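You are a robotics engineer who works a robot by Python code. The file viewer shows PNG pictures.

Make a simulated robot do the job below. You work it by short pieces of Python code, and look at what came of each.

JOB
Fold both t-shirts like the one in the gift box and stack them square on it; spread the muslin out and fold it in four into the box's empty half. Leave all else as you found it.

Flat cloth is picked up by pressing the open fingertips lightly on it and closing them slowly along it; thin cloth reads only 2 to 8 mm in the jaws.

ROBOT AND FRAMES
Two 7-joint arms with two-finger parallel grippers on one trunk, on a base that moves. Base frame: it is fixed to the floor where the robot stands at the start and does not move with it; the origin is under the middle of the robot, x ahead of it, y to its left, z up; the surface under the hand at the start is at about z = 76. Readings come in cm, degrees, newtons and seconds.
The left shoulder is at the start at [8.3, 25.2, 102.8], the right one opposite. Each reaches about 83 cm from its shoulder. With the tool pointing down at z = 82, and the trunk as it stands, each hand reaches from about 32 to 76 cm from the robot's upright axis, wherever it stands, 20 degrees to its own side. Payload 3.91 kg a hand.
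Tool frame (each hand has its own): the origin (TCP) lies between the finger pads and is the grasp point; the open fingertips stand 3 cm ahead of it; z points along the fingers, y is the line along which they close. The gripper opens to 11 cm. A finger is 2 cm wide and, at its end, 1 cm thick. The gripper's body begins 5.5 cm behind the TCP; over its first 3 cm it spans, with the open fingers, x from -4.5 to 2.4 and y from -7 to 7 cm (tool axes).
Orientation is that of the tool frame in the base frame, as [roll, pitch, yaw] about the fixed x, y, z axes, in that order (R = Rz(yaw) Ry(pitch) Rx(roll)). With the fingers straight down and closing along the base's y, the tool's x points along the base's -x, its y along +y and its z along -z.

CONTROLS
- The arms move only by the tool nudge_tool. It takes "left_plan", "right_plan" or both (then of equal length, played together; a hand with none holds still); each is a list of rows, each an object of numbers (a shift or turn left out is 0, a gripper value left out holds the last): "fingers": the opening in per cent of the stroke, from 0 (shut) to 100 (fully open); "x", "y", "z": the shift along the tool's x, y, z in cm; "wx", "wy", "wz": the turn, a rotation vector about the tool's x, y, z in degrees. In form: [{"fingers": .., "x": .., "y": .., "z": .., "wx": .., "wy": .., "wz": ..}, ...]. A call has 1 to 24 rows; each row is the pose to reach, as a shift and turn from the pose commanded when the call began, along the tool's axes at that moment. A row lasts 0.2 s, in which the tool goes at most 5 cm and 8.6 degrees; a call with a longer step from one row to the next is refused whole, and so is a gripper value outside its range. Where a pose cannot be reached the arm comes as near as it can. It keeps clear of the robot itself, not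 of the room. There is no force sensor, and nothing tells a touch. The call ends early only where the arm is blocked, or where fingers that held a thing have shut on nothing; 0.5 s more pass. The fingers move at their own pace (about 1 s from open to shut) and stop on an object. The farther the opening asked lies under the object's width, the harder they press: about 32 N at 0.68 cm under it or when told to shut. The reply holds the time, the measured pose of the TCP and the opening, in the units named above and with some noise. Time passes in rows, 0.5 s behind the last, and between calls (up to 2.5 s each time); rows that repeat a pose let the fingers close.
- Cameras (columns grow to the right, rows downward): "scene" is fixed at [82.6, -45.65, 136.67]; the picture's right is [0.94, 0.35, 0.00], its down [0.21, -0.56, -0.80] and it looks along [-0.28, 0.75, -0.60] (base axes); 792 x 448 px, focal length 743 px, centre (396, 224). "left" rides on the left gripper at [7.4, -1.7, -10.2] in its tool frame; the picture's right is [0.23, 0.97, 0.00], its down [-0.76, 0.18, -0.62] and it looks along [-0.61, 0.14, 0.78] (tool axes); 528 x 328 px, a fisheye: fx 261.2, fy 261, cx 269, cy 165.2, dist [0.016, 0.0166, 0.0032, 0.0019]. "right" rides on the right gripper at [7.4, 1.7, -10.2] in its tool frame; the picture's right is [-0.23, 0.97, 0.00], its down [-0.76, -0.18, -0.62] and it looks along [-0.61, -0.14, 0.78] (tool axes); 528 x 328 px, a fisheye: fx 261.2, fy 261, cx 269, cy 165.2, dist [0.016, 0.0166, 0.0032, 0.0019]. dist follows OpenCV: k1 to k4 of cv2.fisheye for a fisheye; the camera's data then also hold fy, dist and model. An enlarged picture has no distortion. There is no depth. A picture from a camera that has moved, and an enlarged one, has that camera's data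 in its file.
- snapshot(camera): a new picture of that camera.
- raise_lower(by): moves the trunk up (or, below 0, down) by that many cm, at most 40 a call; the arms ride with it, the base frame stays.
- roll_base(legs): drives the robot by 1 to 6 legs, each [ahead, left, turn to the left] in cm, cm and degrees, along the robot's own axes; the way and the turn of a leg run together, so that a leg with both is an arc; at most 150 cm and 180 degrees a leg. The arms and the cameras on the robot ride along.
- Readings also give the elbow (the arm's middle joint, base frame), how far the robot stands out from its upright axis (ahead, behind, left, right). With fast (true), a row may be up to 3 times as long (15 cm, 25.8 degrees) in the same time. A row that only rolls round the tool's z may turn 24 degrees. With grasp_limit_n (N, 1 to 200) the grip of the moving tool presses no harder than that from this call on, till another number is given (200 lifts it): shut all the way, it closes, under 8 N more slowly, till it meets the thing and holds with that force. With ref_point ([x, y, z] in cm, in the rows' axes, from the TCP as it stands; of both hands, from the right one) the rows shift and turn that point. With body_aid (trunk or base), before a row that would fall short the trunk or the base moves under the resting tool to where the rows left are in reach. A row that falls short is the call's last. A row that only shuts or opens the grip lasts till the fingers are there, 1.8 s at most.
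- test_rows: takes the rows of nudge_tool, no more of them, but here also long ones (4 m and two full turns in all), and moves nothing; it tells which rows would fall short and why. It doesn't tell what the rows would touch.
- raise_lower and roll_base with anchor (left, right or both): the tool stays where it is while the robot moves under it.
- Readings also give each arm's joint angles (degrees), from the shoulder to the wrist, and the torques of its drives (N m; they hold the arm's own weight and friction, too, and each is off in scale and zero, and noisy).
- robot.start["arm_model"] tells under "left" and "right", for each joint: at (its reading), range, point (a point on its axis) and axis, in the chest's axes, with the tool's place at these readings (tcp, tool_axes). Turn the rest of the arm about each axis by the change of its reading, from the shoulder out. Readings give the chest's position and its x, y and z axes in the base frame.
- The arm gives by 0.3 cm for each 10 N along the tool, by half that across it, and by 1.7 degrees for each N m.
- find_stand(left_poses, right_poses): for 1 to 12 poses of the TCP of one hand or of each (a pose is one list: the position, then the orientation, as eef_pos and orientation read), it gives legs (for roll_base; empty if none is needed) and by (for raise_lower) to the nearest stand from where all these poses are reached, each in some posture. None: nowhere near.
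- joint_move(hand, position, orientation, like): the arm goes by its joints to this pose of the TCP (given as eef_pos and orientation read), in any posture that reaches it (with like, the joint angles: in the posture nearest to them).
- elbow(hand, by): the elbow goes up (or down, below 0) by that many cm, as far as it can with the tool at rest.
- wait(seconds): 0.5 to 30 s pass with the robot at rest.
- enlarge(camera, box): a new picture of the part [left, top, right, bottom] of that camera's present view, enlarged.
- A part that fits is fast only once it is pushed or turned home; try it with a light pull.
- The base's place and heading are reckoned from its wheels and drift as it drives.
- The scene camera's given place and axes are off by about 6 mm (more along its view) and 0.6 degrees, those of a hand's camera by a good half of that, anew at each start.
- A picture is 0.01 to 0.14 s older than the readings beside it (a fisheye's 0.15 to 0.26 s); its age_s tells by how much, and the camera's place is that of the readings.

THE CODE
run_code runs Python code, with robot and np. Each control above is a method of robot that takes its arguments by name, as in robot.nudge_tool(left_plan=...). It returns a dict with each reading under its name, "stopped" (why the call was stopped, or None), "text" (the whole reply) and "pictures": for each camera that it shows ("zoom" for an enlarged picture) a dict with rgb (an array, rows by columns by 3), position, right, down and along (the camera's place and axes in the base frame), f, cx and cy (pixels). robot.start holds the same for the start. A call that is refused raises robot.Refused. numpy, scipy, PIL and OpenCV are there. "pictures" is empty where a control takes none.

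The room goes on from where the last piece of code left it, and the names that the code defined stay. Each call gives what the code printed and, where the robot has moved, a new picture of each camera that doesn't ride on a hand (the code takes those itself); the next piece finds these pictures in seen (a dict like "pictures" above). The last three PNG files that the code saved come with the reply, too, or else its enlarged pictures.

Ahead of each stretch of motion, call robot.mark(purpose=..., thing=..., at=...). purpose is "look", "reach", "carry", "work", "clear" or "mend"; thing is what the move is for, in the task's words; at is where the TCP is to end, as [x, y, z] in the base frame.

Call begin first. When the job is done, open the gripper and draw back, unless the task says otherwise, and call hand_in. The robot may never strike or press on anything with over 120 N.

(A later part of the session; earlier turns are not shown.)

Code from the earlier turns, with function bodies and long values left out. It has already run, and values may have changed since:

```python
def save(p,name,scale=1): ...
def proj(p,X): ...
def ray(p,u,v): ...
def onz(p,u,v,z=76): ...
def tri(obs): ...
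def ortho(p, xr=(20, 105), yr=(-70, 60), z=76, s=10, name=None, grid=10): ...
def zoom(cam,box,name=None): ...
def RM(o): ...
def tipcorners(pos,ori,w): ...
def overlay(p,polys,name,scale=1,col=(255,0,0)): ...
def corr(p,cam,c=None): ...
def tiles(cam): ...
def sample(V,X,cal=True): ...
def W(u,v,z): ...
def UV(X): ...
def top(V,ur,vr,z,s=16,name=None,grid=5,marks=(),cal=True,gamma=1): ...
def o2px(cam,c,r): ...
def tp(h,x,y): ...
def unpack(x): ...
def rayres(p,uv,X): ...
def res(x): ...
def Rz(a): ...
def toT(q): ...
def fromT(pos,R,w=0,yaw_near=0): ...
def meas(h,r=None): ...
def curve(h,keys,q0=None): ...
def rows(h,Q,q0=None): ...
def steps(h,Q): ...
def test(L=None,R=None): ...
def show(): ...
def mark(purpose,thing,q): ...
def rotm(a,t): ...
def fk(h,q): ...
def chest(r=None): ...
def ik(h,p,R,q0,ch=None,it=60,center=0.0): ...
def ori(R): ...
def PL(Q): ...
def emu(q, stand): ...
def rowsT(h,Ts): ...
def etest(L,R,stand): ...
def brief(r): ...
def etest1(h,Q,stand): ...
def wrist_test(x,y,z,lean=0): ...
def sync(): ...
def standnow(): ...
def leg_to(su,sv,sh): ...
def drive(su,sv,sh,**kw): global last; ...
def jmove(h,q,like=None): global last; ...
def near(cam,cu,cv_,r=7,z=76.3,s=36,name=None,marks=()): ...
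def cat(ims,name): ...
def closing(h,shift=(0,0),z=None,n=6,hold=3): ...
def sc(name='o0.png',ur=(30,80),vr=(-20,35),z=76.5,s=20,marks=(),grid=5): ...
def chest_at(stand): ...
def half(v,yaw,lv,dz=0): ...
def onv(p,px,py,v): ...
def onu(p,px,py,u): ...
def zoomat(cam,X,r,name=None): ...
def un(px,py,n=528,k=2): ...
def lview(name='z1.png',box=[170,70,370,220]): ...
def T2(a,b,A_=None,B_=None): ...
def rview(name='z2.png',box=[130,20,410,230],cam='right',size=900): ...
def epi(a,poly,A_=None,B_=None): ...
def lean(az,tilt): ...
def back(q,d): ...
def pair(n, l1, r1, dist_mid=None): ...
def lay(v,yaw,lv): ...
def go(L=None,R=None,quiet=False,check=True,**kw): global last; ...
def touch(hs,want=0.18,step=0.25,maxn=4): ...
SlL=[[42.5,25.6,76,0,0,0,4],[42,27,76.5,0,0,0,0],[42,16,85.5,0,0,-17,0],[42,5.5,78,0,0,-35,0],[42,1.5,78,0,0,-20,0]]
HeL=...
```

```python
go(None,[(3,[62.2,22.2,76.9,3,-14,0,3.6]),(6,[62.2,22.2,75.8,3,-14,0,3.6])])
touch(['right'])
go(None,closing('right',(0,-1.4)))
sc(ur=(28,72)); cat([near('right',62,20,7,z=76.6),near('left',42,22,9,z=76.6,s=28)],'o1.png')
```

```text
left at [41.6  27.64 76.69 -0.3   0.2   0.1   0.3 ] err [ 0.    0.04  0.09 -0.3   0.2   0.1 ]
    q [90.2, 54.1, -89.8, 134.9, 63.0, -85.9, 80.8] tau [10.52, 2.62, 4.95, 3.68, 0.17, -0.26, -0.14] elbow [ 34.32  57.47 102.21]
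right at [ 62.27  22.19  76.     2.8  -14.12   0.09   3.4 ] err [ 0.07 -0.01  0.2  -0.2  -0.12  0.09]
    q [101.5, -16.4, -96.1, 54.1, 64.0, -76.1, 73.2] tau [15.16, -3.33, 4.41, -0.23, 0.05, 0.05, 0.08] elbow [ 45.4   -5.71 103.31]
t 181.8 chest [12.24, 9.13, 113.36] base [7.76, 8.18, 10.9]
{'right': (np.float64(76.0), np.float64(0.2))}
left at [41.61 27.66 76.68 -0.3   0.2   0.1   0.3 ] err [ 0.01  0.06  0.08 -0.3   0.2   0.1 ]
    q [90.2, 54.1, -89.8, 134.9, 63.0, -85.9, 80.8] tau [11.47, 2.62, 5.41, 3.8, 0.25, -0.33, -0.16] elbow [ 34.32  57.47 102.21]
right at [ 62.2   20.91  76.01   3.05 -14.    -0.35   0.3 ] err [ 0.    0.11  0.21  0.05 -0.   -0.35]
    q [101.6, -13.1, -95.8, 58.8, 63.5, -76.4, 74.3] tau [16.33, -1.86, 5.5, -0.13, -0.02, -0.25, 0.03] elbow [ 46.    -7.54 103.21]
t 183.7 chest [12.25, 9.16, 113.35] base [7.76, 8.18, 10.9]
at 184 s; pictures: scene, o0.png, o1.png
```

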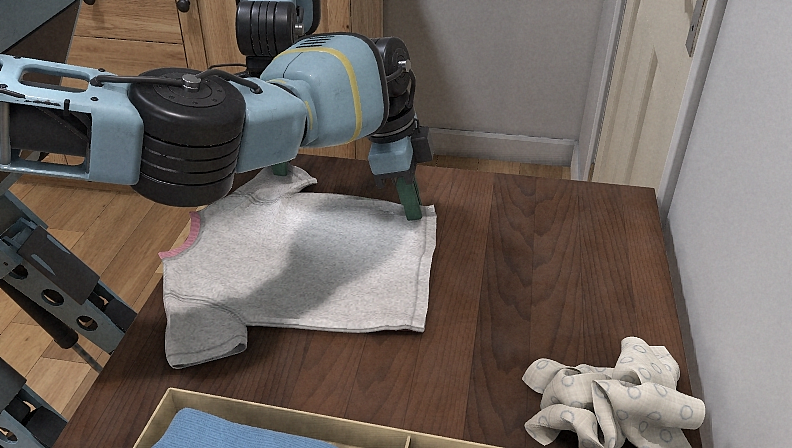

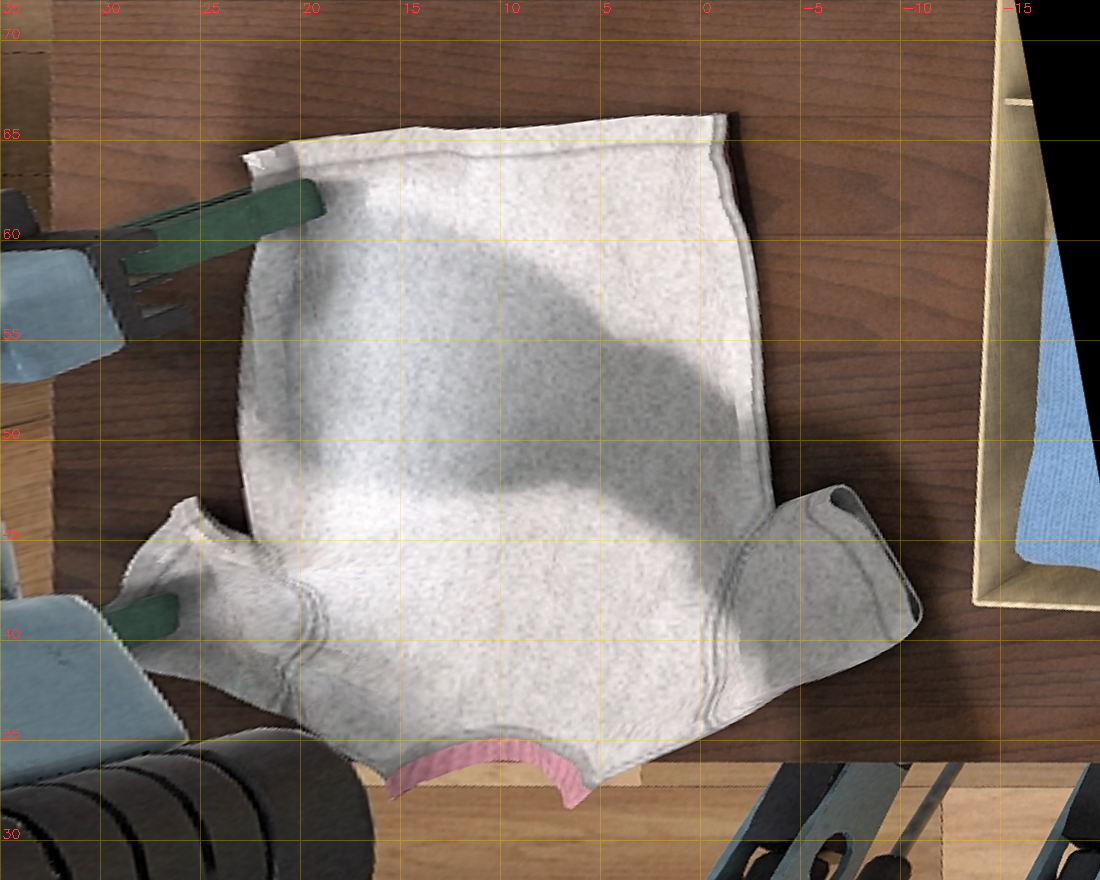

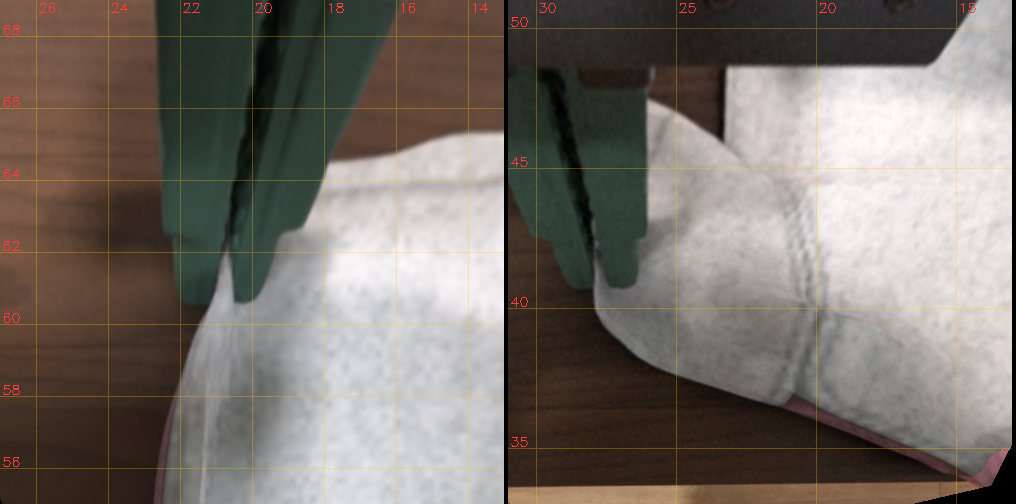

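```python
mark('work','pink t-shirt, fold left side',[43.3,5.2,78,4,0,-35])
Lk=curve('left',[(4,[41.8,25.4,81,1,0,-3,0]),(10,[42.4,16.4,86.3,3,1,-17,0]),(16,[43.1,7.2,81.4,4,2,-31,0]),(20,[43.3,5.2,78.1,4,2,-35,0])])
Rk=curve('right',[(4,[62.25,20.4,78.1,3,-12,-5,0]),(10,[62.45,17.9,80.0,3,-7,-22,0]),(16,[62.65,15.4,78.9,3,-2,-40,0]),(20,[62.7,14.7,77.7,3,0,-45,0])])
go(Lk,Rk)
sc(ur=(28,72)); cat([near('left',42,11,11,s=24,z=77),near('right',61,15,7,z=77)],'o1.png')
```

```text
left at [ 43.28   5.21  78.13   3.86   2.16 -35.13   0.3 ] err [-0.02  0.01  0.03 -0.14  0.16 -0.13]
    q [112.4, -15.5, -114.0, 84.2, 95.0, -101.3, 103.8] tau [15.27, -1.14, 5.87, 0.89, 0.29, -0.84, -0.12] elbow [ 46.39  20.85 108.2 ]
right at [ 62.8   14.62  77.6    2.73  -0.08 -44.93   0.3 ] err [ 0.1  -0.08 -0.1  -0.27 -0.08  0.07]
    q [86.2, 17.5, -74.9, 77.5, 88.9, -51.4, 43.6] tau [18.54, -1.48, 8.17, 3.03, 0.49, 0.64, 0.05] elbow [ 44.09 -25.28  96.01]
t 188.1 chest [12.27, 9.15, 113.35] base [7.76, 8.18, 10.9]
at 188 s; pictures: scene, o0.png, o1.png
```

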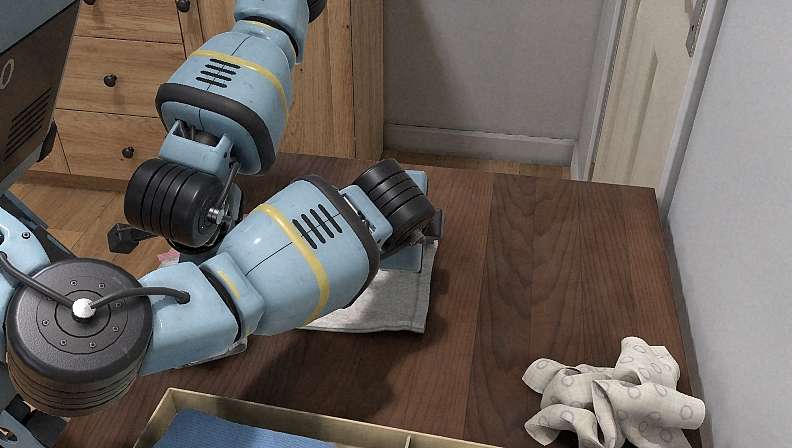

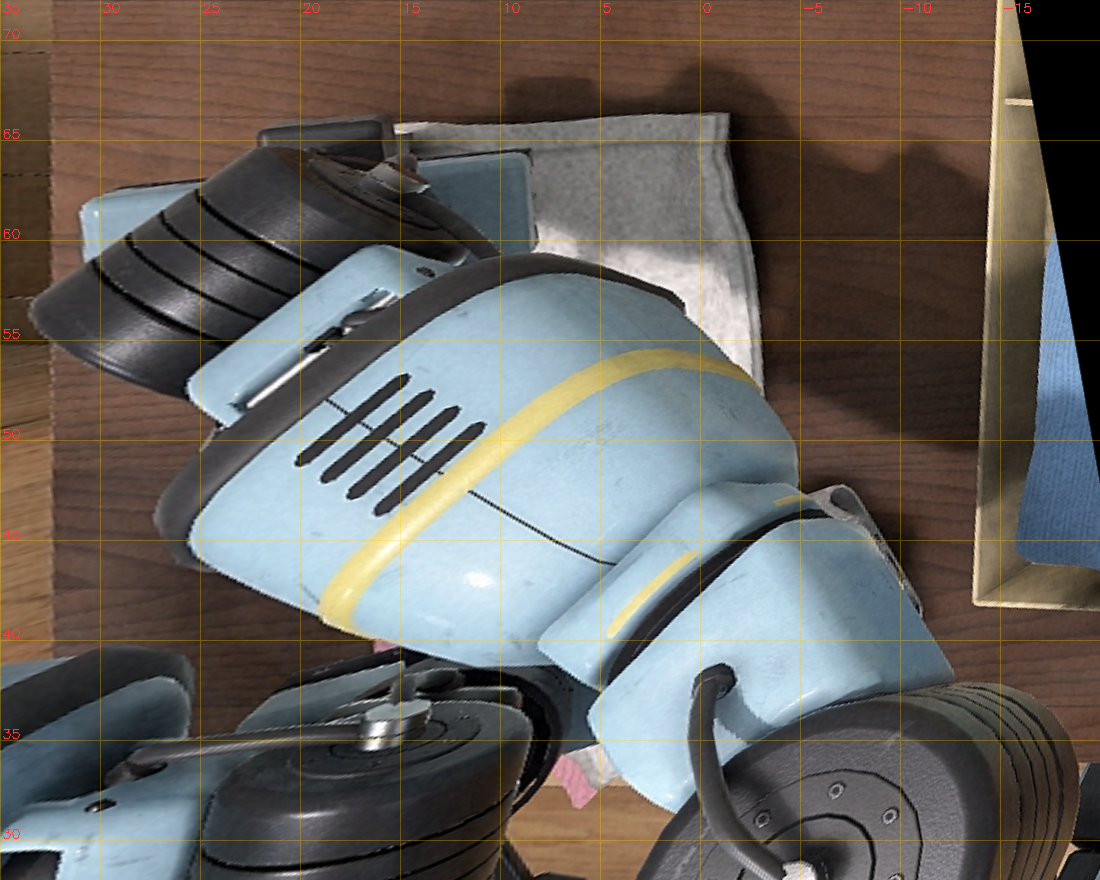

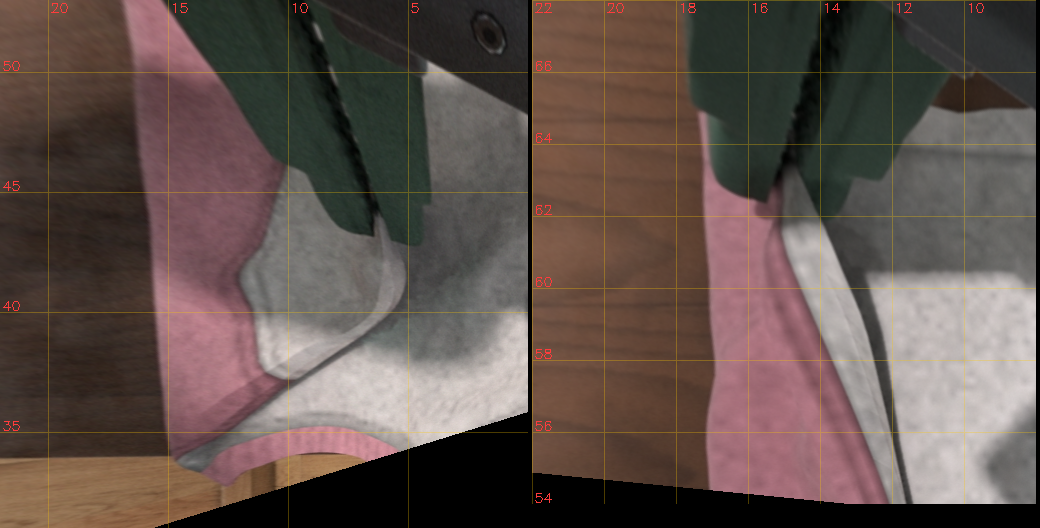

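```python
go([(4,[43.2,6.7,78.1,4,2,-35,0])],[(4,[62.6,15.9,77.7,3,0,-45,0])],quiet=True)
cat([near('left',42,11,11,s=24,z=77),near('right',61,15,7,z=77)],'o1.png')
```

```text
at 189 s; pictures: scene, o1.png
```

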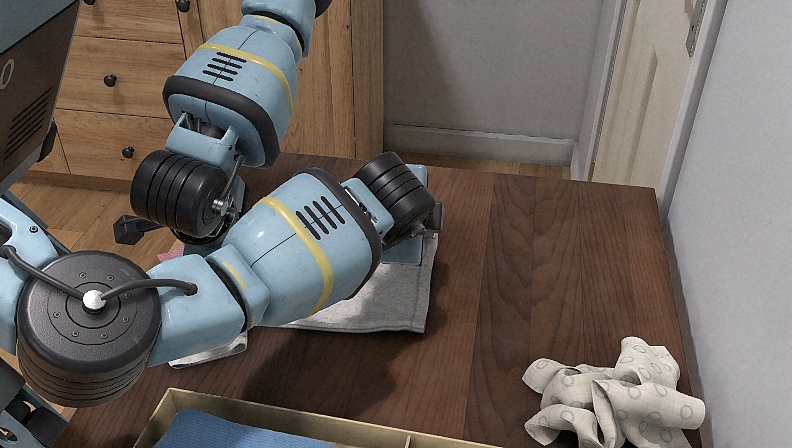

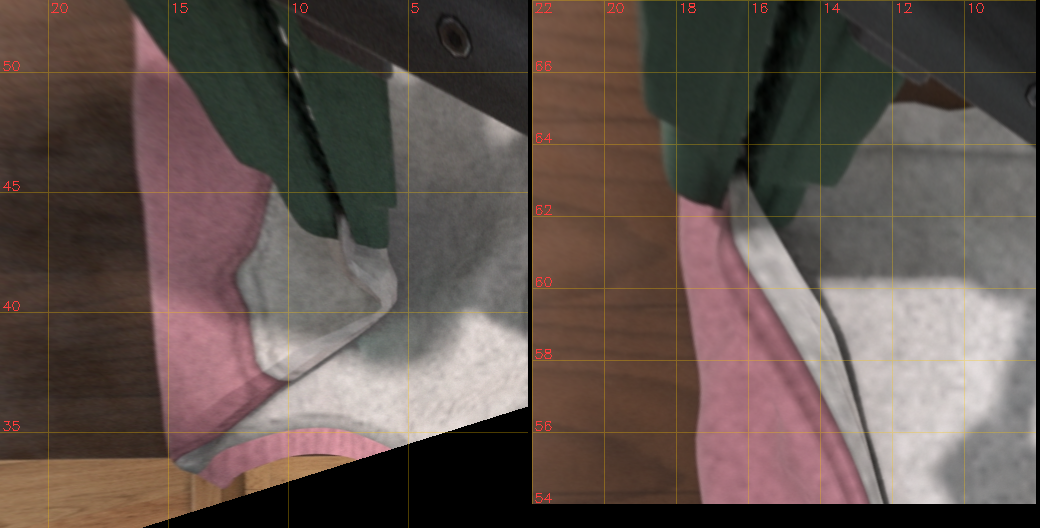

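```python
mark('clear','pink t-shirt, left flap',[62.9,11.5,78,3,0,-30])
go([(2,[43.2,6.4,78.3,4,2,-35,1.6]),(4,[43.3,5.4,78.3,4,2,-32,1.8]),(8,[43.6,2.0,78.5,4,1,-20,1.8])],
   [(2,[62.6,15.7,78.0,3,0,-45,1.6]),(4,[62.7,15.0,78.0,3,0,-43,1.8]),(8,[62.9,11.5,78.1,3,0,-30,1.8])],quiet=True)
mark('reach','pink t-shirt, right side',[42,-9.3,79,4,0,0])
Lk=curve('left',[(4,[43.8,3,84,4,0,-8,2.5]),(10,[50,13,86,4,0,6,3.4]),(17,[62,9,84,4,-3,4,3.4]),(24,[63.6,-0.4,79,4,-6,0,3.4])])
Rk=curve('right',[(4,[62.5,7,83,3,0,-22,2.5]),(10,[57,-8,86,4,0,-10,4]),(17,[45,-10.5,84,4,0,-3,4]),(24,[41.8,-9.3,79.5,4,0,0,4])])
print(steps('left',Lk),steps('right',Rk)); go(Lk,Rk)
sc(ur=(28,72)); cat([near('left',63,1,8,s=32,z=76.6),near('right',42,-7,8,s=32,z=76.6)],'o1.png')
Va={c:tiles(c) for c in ['left','right']}
cat([top(Va['left'],(28,70),(-14,22),77,s=18),top(Va['right'],(28,70),(-14,22),77,s=18)],'o2.png')
```

```text
(np.float64(2.763071427988032), np.float64(3.974417721092549)) (np.float64(3.30020322872128), np.float64(2.624999999999999))
left at [63.57 -0.36 78.92  3.98 -6.01 -0.02  3.21] err [-0.03  0.04 -0.08 -0.02 -0.01 -0.02]
    q [110.8, -5.1, -101.7, 63.8, 82.7, -74.9, 74.5] tau [19.65, -1.16, 5.99, 0.79, 0.15, -0.08, -0.13] elbow [ 47.8   26.49 107.8 ]
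right at [41.78 -9.26 79.46  3.9   0.02 -0.3   4.  ] err [-0.02  0.04 -0.04 -0.1   0.02 -0.3 ]
    q [97.4, 46.3, -92.5, 136.0, 67.7, -88.0, 87.1] tau [13.18, 1.74, 7.07, 2.11, -0.01, 0.0, -0.04] elbow [ 39.57 -40.13 103.51]
t 196.7 chest [12.26, 9.15, 113.39] base [7.76, 8.18, 10.9]
at 197 s; pictures: scene, o0.png, o1.png, o2.png
```

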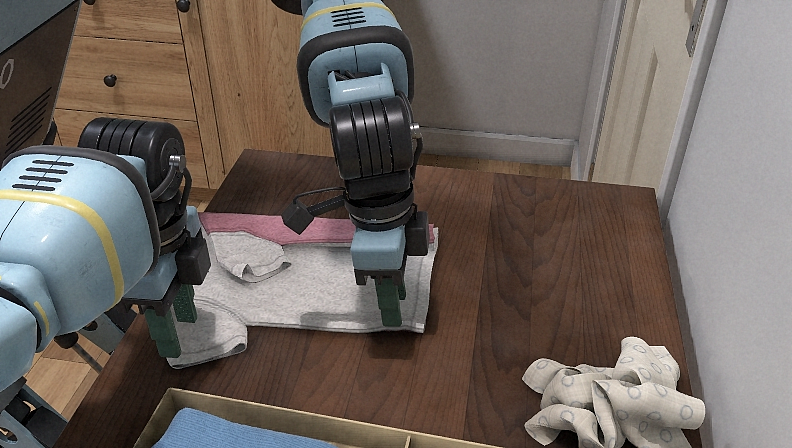

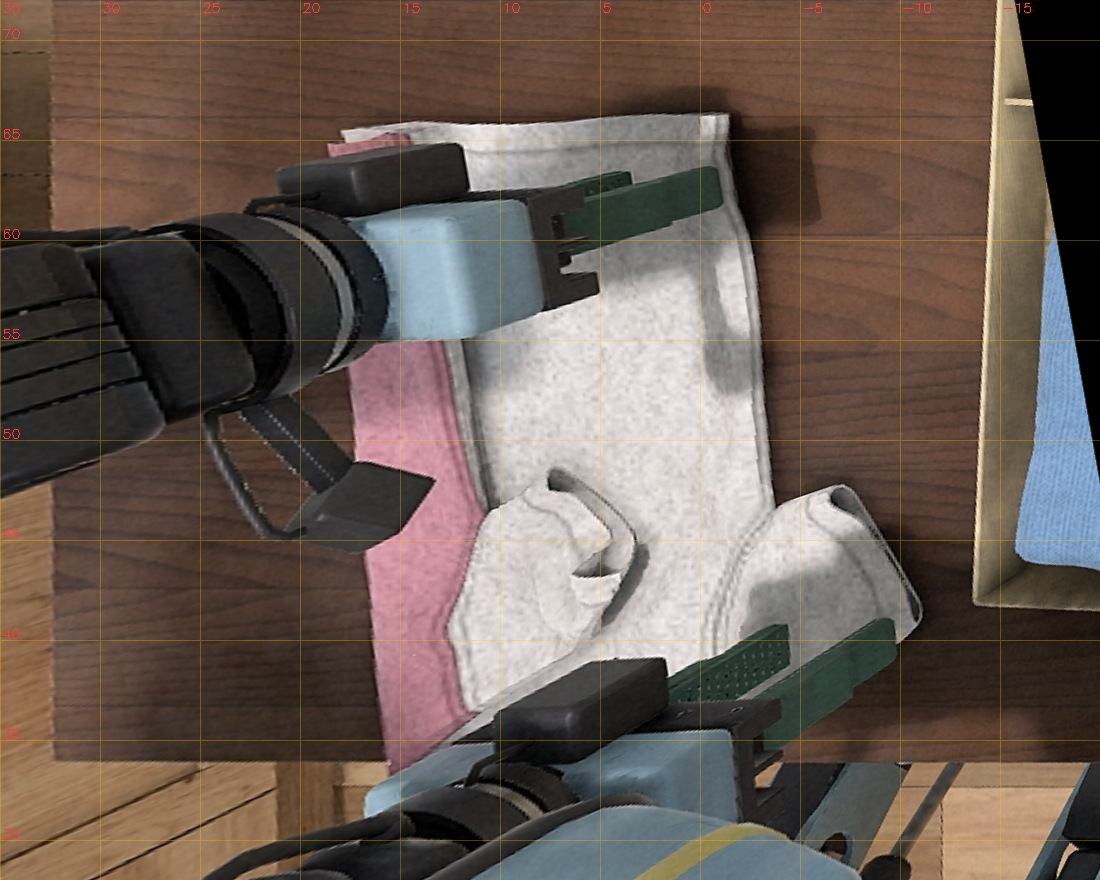

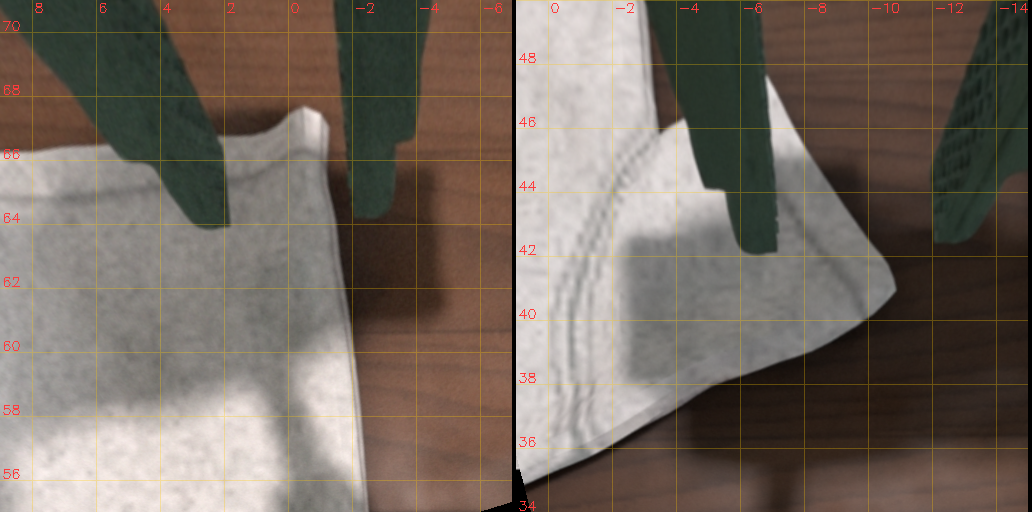

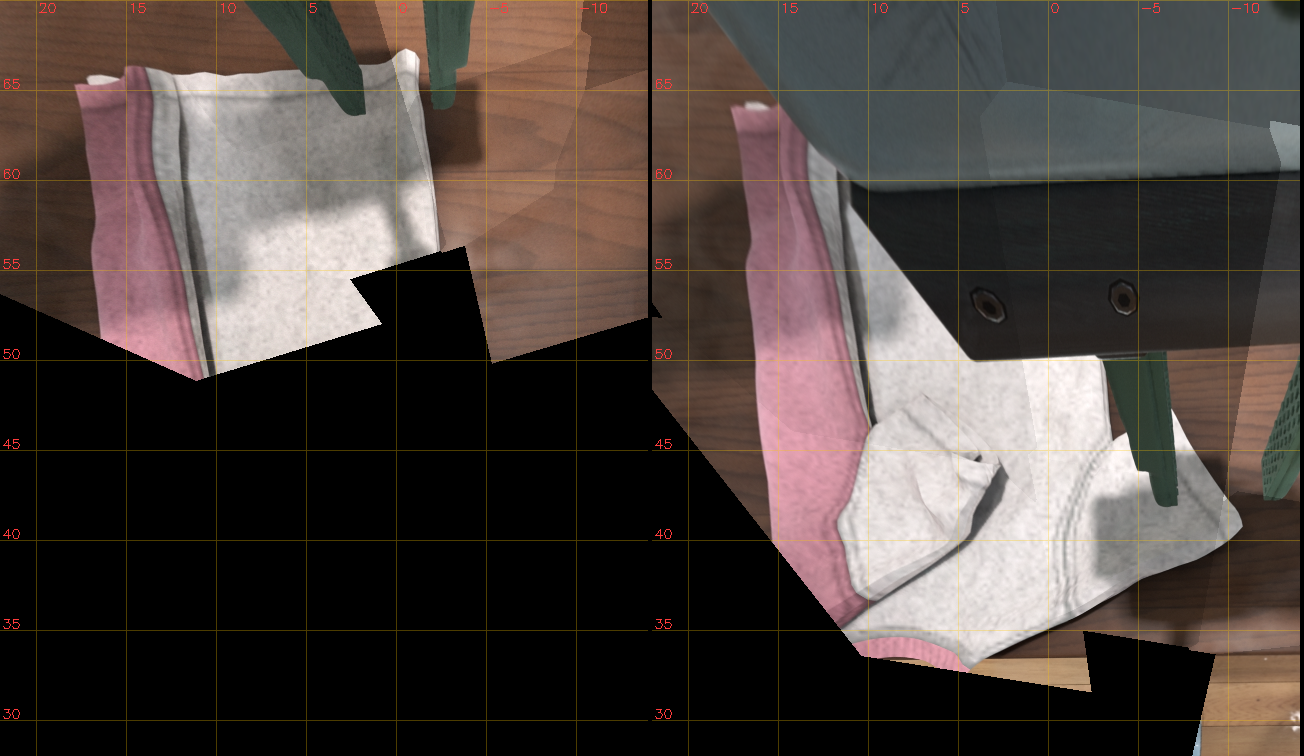

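```python
go([(3,[63.8,-0.4,76.9,4,-4,0,3.4]),(6,[63.8,-0.4,76.0,4,-4,0,3.4])],[(3,[41.3,-9.2,76.9,4,0,0,4]),(6,[41.3,-9.2,75.7,4,0,0,4])],quiet=True)
touch(['left','right'])
go(closing('left',(0,1.4)),closing('right',(0,1.5)))
sc(ur=(28,72)); cat([near('left',63,1,8,s=32,z=76.6),near('right',42,-7,8,s=32,z=76.6)],'o1.png')
```

```text
{'left': (np.float64(76.16), np.float64(0.16)), 'right': (np.float64(75.88), np.float64(0.18))}
left at [63.72  0.86 76.19  3.79 -3.91  0.04  0.24] err [-0.08 -0.14  0.19 -0.21  0.09  0.04]
    q [108.4, -4.7, -103.1, 60.8, 84.0, -73.1, 71.1] tau [17.23, 0.53, 3.89, 0.07, 0.14, -0.45, -0.2] elbow [ 47.67  26.81 106.4 ]
right at [41.26 -7.66 75.94  3.9  -0.09 -0.11  0.27] err [-0.04  0.04  0.24 -0.1  -0.09 -0.11]
    q [93.8, 42.4, -95.8, 132.8, 61.8, -86.2, 89.0] tau [11.32, 0.67, 4.77, 2.0, -0.01, 0.11, 0.05] elbow [ 40.2  -38.3  101.29]
t 200.0 chest [12.23, 9.13, 113.39] base [7.77, 8.18, 10.9]
at 200 s; pictures: scene, o0.png, o1.png
```

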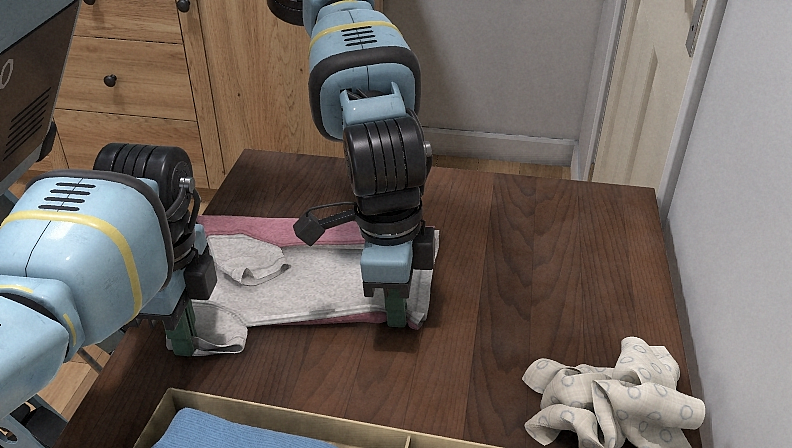

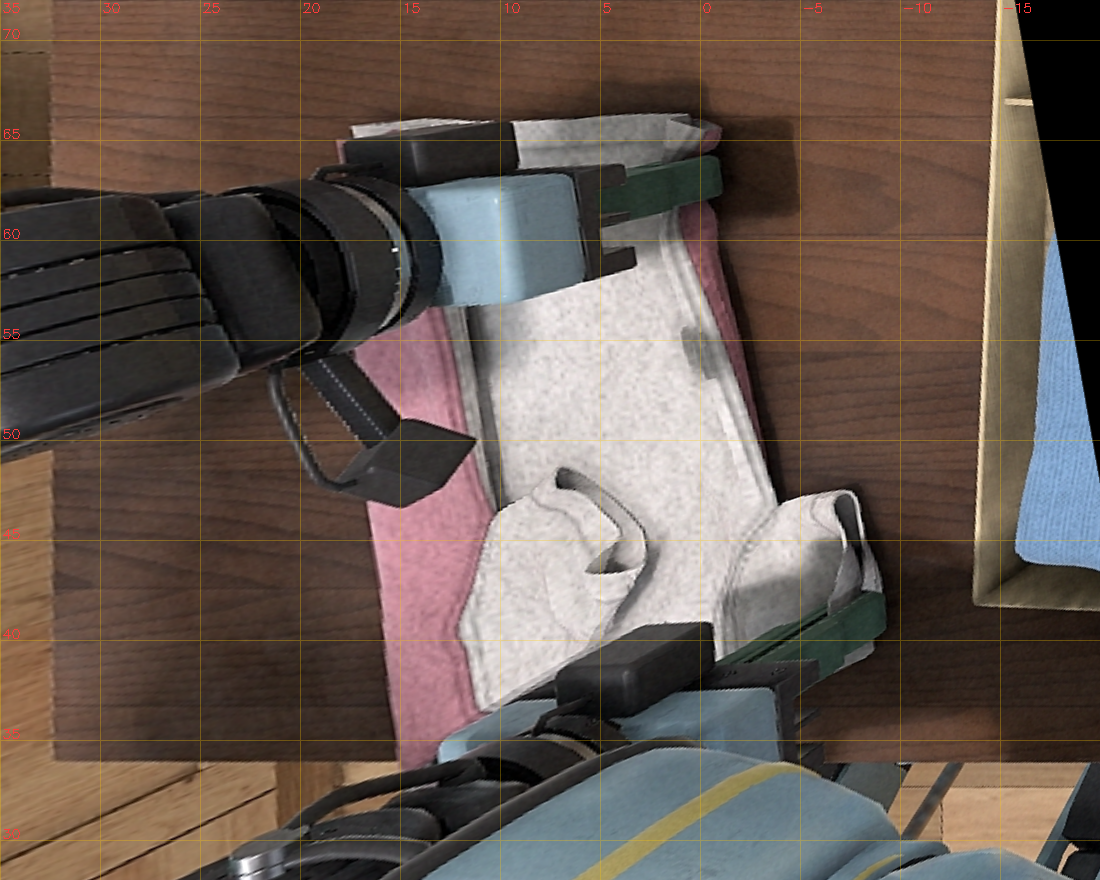

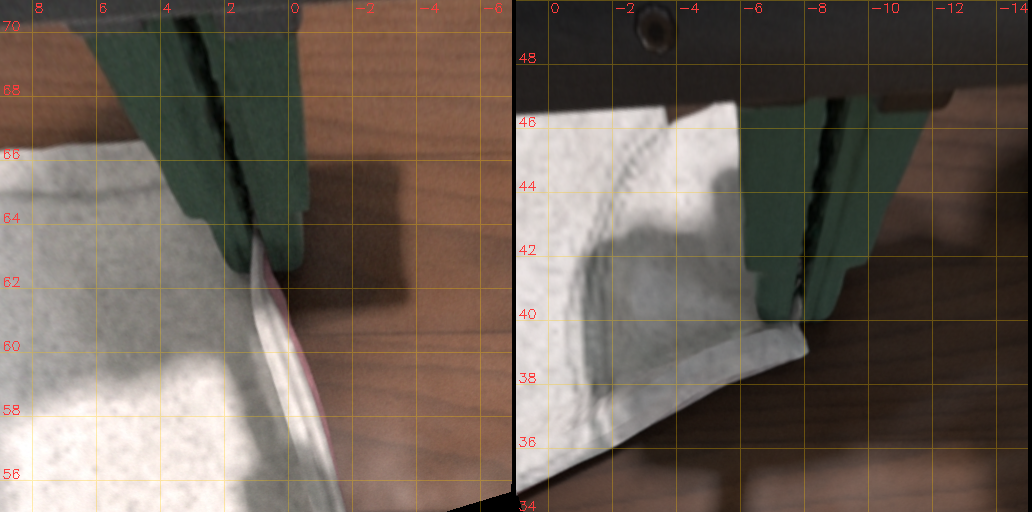

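```python
mark('work','pink t-shirt, fold right side',[40.1,8.2,78.7,4,0,31])
Lk=curve('left',[(4,[63.75,1.3,77.8,4,-4,5,0]),(10,[63.6,2.9,79.2,4,-3,22,0]),(16,[63.5,4.5,78.5,4,-3,40,0]),(20,[63.45,4.9,77.7,4,-3,45,0])])
Rk=curve('right',[(4,[41.2,-6.2,79.8,4,0,3,0]),(10,[40.7,0.2,83.6,4,-1,15,0]),(16,[40.2,6.6,80.8,4,-2,27,0]),(20,[40.1,8.2,78.7,4,-2,31,0])])
go(Lk,Rk)
sc(ur=(28,72)); cat([near('left',60,8,10,s=26,z=77),near('right',41,7,10,s=26,z=77)],'o1.png')
```

```text
left at [63.52  4.88 77.63  3.9  -3.07 45.    0.24] err [ 0.07 -0.02 -0.07 -0.1  -0.07 -0.  ]
    q [92.1, 25.5, -84.7, 81.8, 98.1, -44.1, 45.3] tau [19.08, 0.24, 7.3, 3.19, 0.54, 0.21, -0.05] elbow [43.35 43.95 99.12]
right at [40.11  8.3  78.67  3.83 -1.96 30.84  0.27] err [ 0.01  0.1  -0.03 -0.17  0.04 -0.16]
    q [110.7, -11.6, -110.5, 96.6, 89.8, -101.6, 107.2] tau [14.81, -1.62, 7.42, 0.15, 0.09, -0.55, 0.05] elbow [ 47.33  -8.59 107.51]
t 204.4 chest [12.29, 9.17, 113.38] base [7.76, 8.18, 10.9]
at 205 s; pictures: scene, o0.png, o1.png
```

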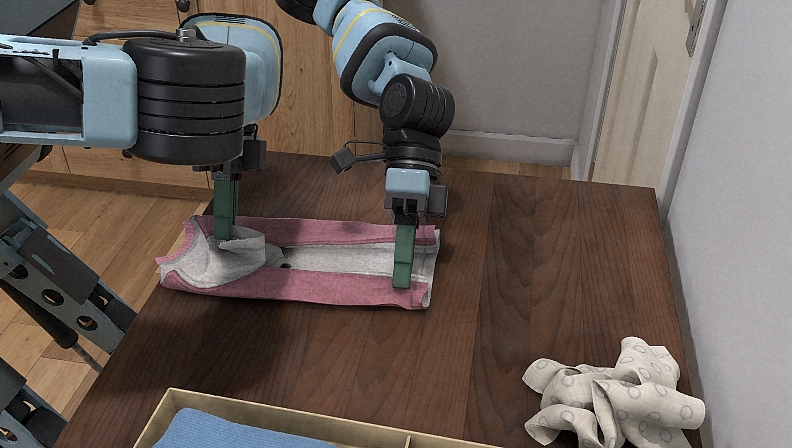

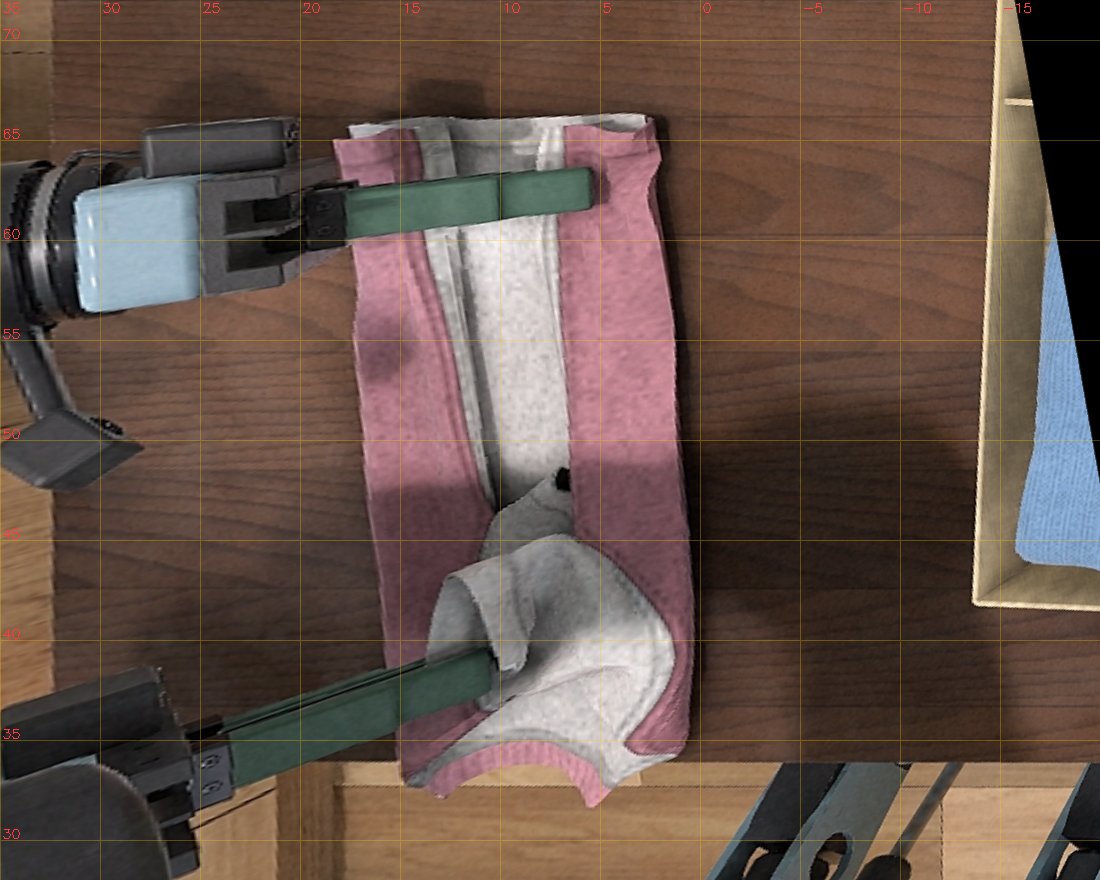

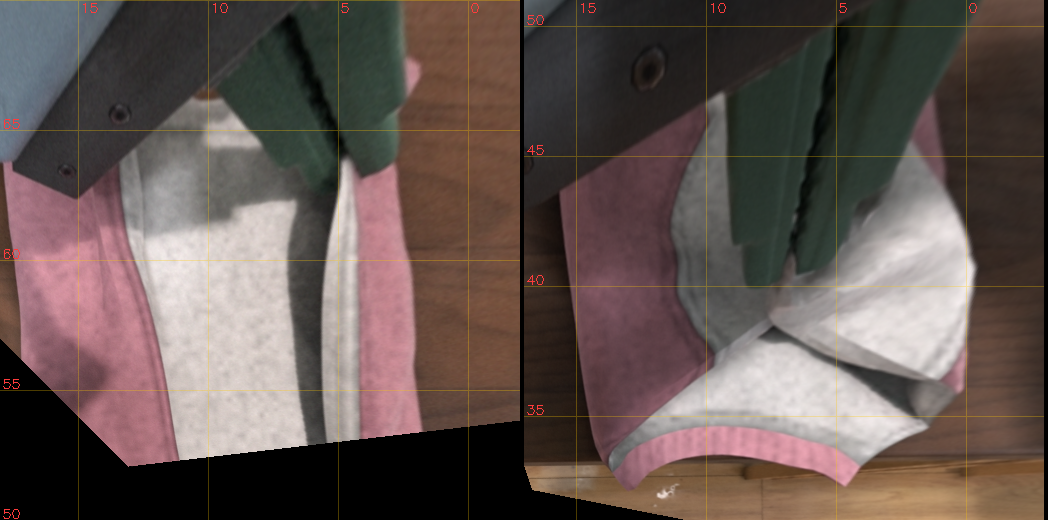

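```python
go([(5,[63.35,6.3,77.7,4,-3,45,0])],[(5,[40.1,10.6,78.6,4,-2,26,0])],quiet=True)
sc(ur=(28,72)); cat([near('left',60,8,10,s=26,z=77),near('right',41,7,10,s=26,z=77)],'o1.png'); zoom('scene',[140,170,460,350],'z1.png');
```

```text
at 206 s; pictures: scene, o0.png, o1.png, z1.png
```

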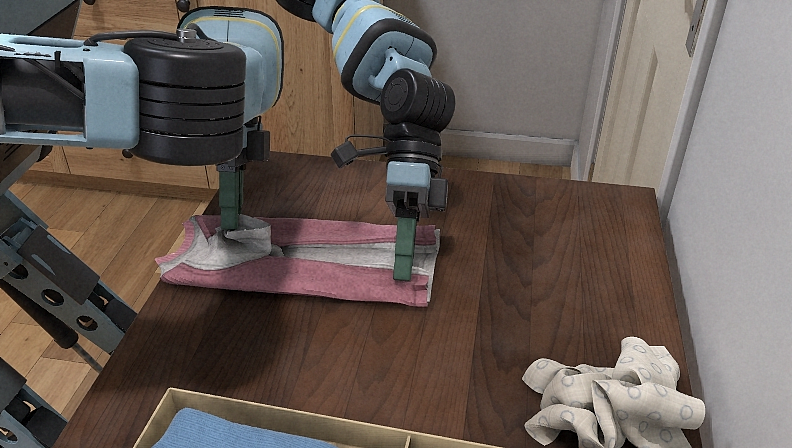

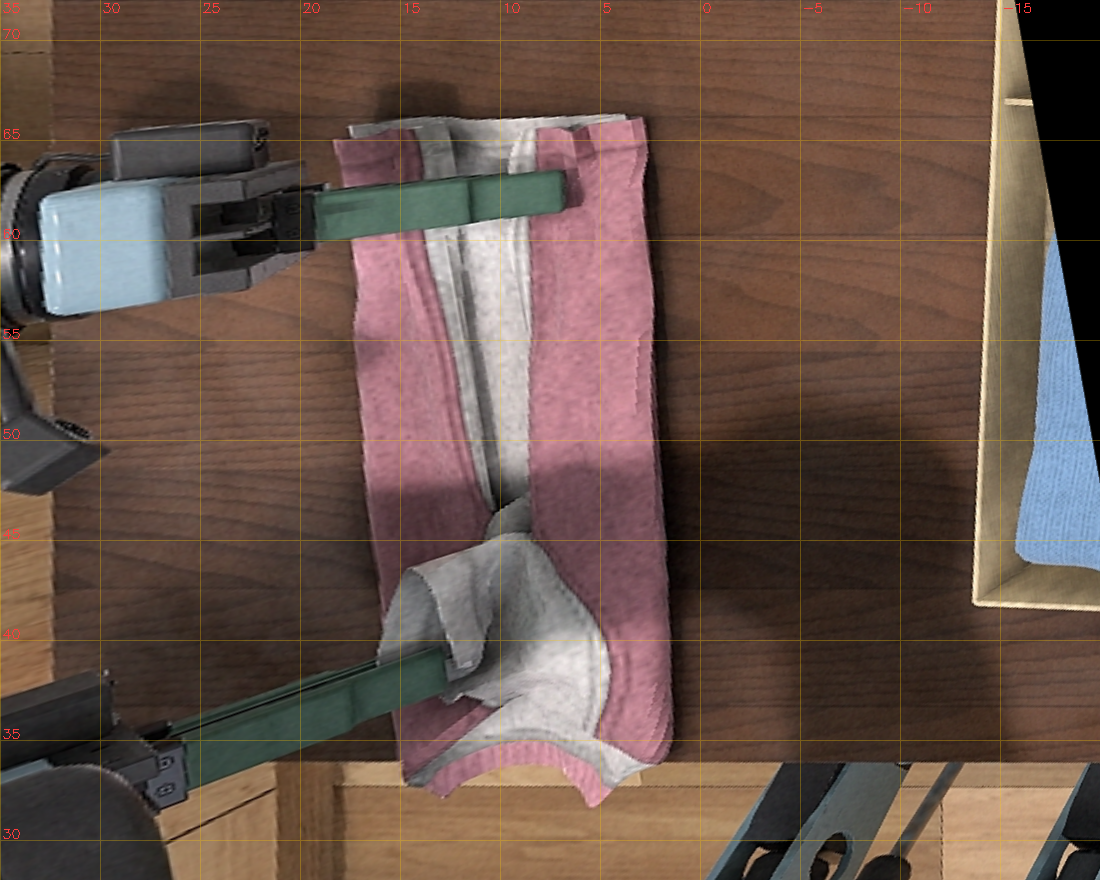

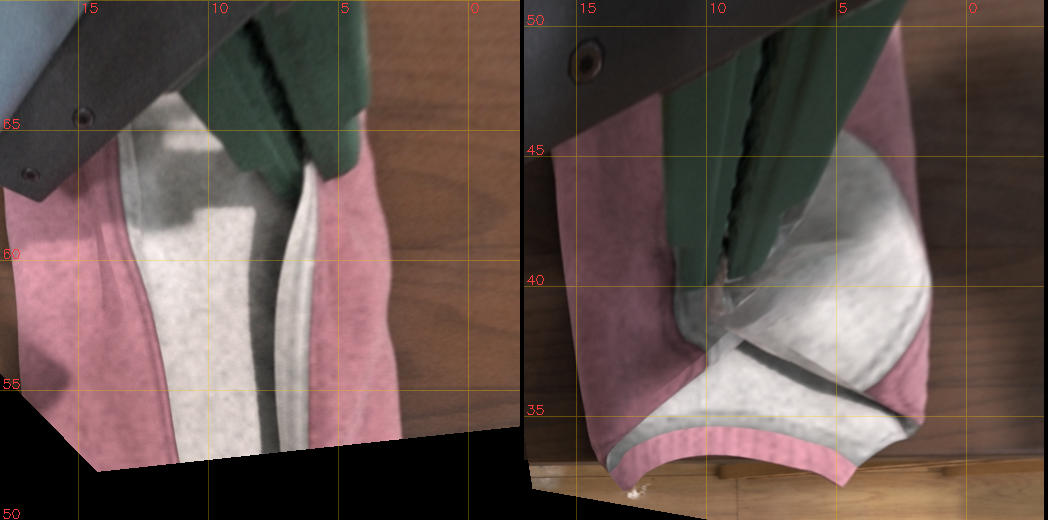

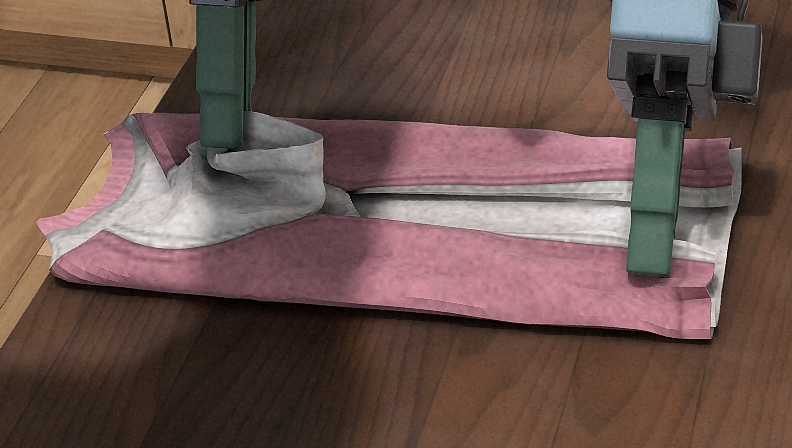

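```python
mark('clear','pink t-shirt, right flap',[42,8,85,20,0,0])
Lk=curve('left',[(2,[63.35,6.5,78.0,4,-3,45,1.6]),(4,[63.3,7.2,78.0,4,-3,42,1.8]),(7,[63.1,9.8,78.2,4,-3,30,1.8]),(14,[63,16,84,-30,-2,8,3.6])])
Rk=curve('right',[(2,[40.1,10.7,78.7,4,-2,25,1.6]),(4,[40.1,11.4,78.7,4,-2,21,1.8]),(7,[40.1,13.2,78.9,4,-1,12,1.8]),(14,[42,8,86,25,0,0,3.6])])
go(Lk,Rk)
sc(ur=(28,72)); zoom('scene',[140,170,460,350],'z1.png');
HL=[[63,18,84,-86,0,4,3],[64,15.2,76,-86,0,4,3],[50,14.2,88,-86,-8,4,0],[37.3,13.2,78.7,-86,-18,4,0],[34,13,79,-86,-6,4,0]]
HR=[[55,0,86,94,0,-4,3],[64.8,5.3,76,94,0,-4,3],[50.8,4.3,88,94,-8,-4,0],[38.1,3.3,78.7,94,-18,-4,0],[34.8,3,79,94,-6,-4,0]]
for s_ in [(*standnow(),0),(6,8,4,0),(4,8,4,0)]:
    print(s_,brief(etest(HL,HR,s_)))
```

```text
left at [ 63.    15.95  83.97 -30.28  -1.79   7.86   3.65] err [ 0.   -0.05 -0.03 -0.28  0.21 -0.14]
    q [114.6, 26.9, -96.7, 90.6, 89.0, -74.0, 32.6] tau [19.82, 0.2, 7.61, 0.45, 0.29, -0.01, -0.03] elbow [ 46.07  44.77 110.3 ]
right at [41.99  8.06 85.94 24.7  -0.05 -0.13  3.54] err [-0.01  0.06 -0.06 -0.3  -0.05 -0.13]
    q [115.8, 11.8, -96.5, 119.6, 84.8, -85.0, 84.0] tau [15.71, -0.27, 8.44, -0.37, 0.06, -0.14, 0.14] elbow [ 48.98 -21.89 110.89]
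t 209.5 chest [12.3, 9.17, 113.33] base [7.76, 8.18, 10.9]
(np.float64(9.097550014016022), np.float64(6.660674420993498), np.float64(0.5999999999999996), 0) every row is in reach
(6, 8, 4, 0) every row is in reach
(4, 8, 4, 0) every row is in reach
at 209 s; pictures: scene, o0.png, z1.png
```

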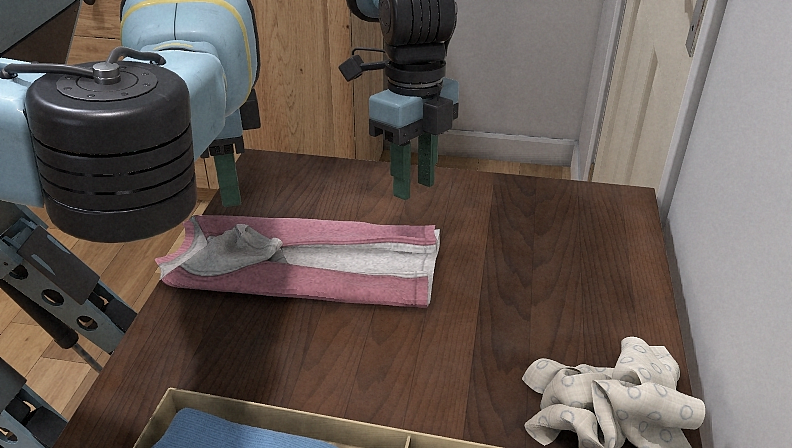

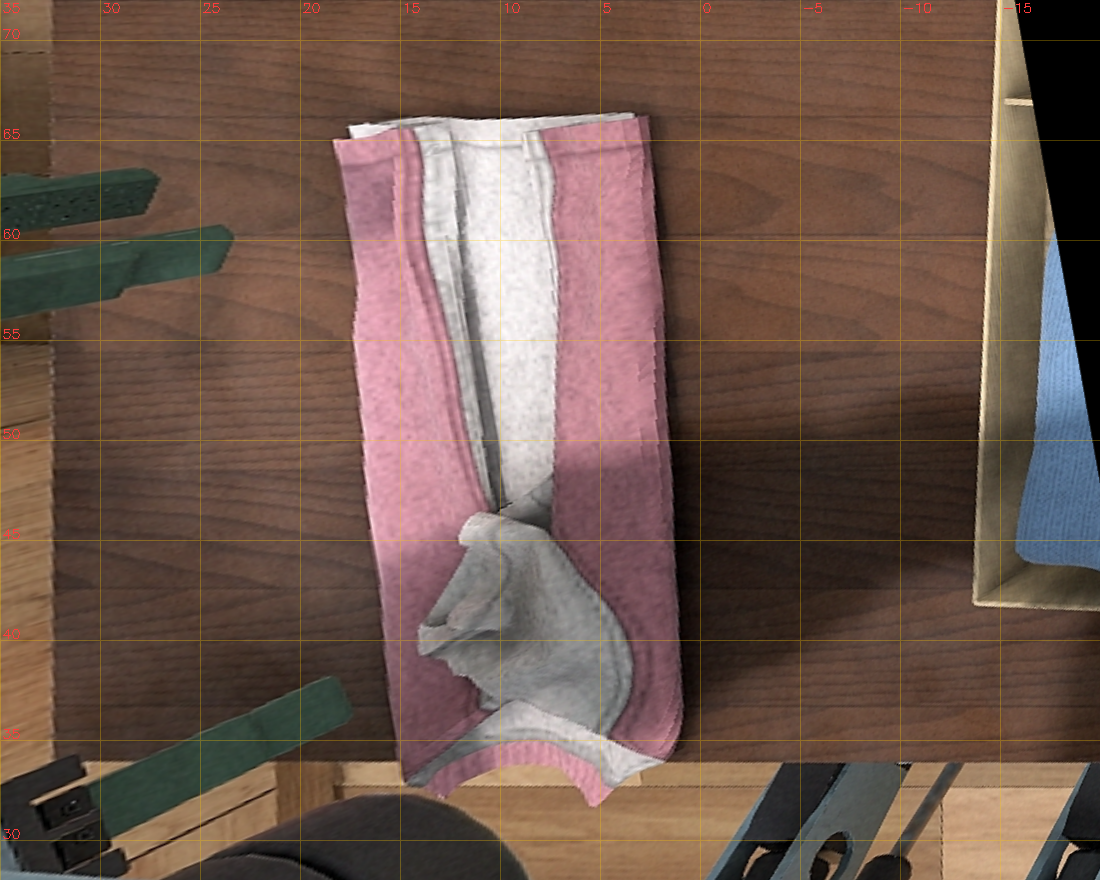

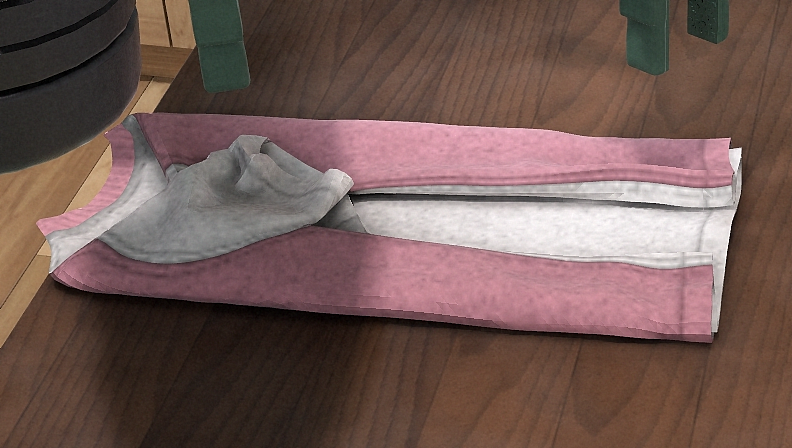

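```python
Va={c:tiles(c) for c in ['scene','left','right']}
cat([top(Va[c],(30,55),(-2,20),79,s=20) for c in Va],'o1.png')
for c in Va: print(UV(Va[c]['base']['position']))
```

```text
[ 73.11 -59.68 136.67]
[55.42 19.95 96.39]
[34.62  6.49 99.23]
at 209 s; pictures: o1.png
```

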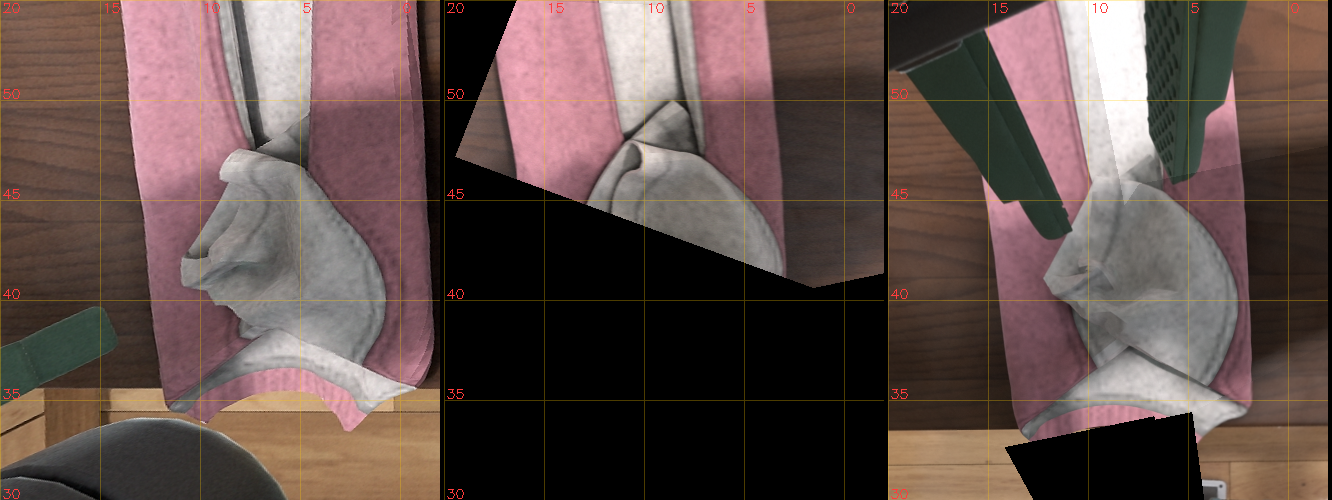

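```python
mark('reach','pink t-shirt, hem',[64.7,5.2,76,94,0,-4])
Lk=curve('left',[(10,[63.5,17.5,83,-82,0,5,3.8]),(17,[64.0,15.3,79,-86,0,4,3.8])])
Rk=curve('right',[(6,[49,2,85.5,55,0,-2,3.8]),(12,[61,3,82,88,0,-4,3.8]),(17,[64.7,5.1,79,94,0,-4,3.8])])
print(steps('left',Lk),steps('right',Rk)); go(Lk,Rk)
cat([near('left',64,13,z=76.6),near('right',64,7,z=76.6)],'o1.png')
```

```text
(np.float64(0.9420230504700723), np.float64(7.5122311563123505)) (np.float64(2.4489008270854216), np.float64(6.640684395340391))
left at [ 64.08  15.27  78.96 -85.92   0.21   4.03   3.65] err [ 0.08 -0.03 -0.04  0.08  0.21  0.03]
    q [110.2, 20.8, -98.7, 81.1, 86.8, -74.3, -25.7] tau [20.06, 0.71, 7.06, 1.36, 0.19, -0.2, -0.11] elbow [ 46.87  41.48 107.79]
right at [64.7   5.13 78.93 93.79 -0.02 -4.21  3.86] err [ 0.    0.03 -0.07 -0.21 -0.02 -0.21]
    q [109.8, 12.0, -98.4, 73.7, 87.1, -74.4, -30.8] tau [20.53, 0.53, 7.79, -0.41, -0.14, 0.03, 0.05] elbow [ 48.64 -22.07 107.4 ]
t 213.4 chest [12.27, 9.16, 113.4] base [7.76, 8.18, 10.9]
at 213 s; pictures: scene, o1.png
```

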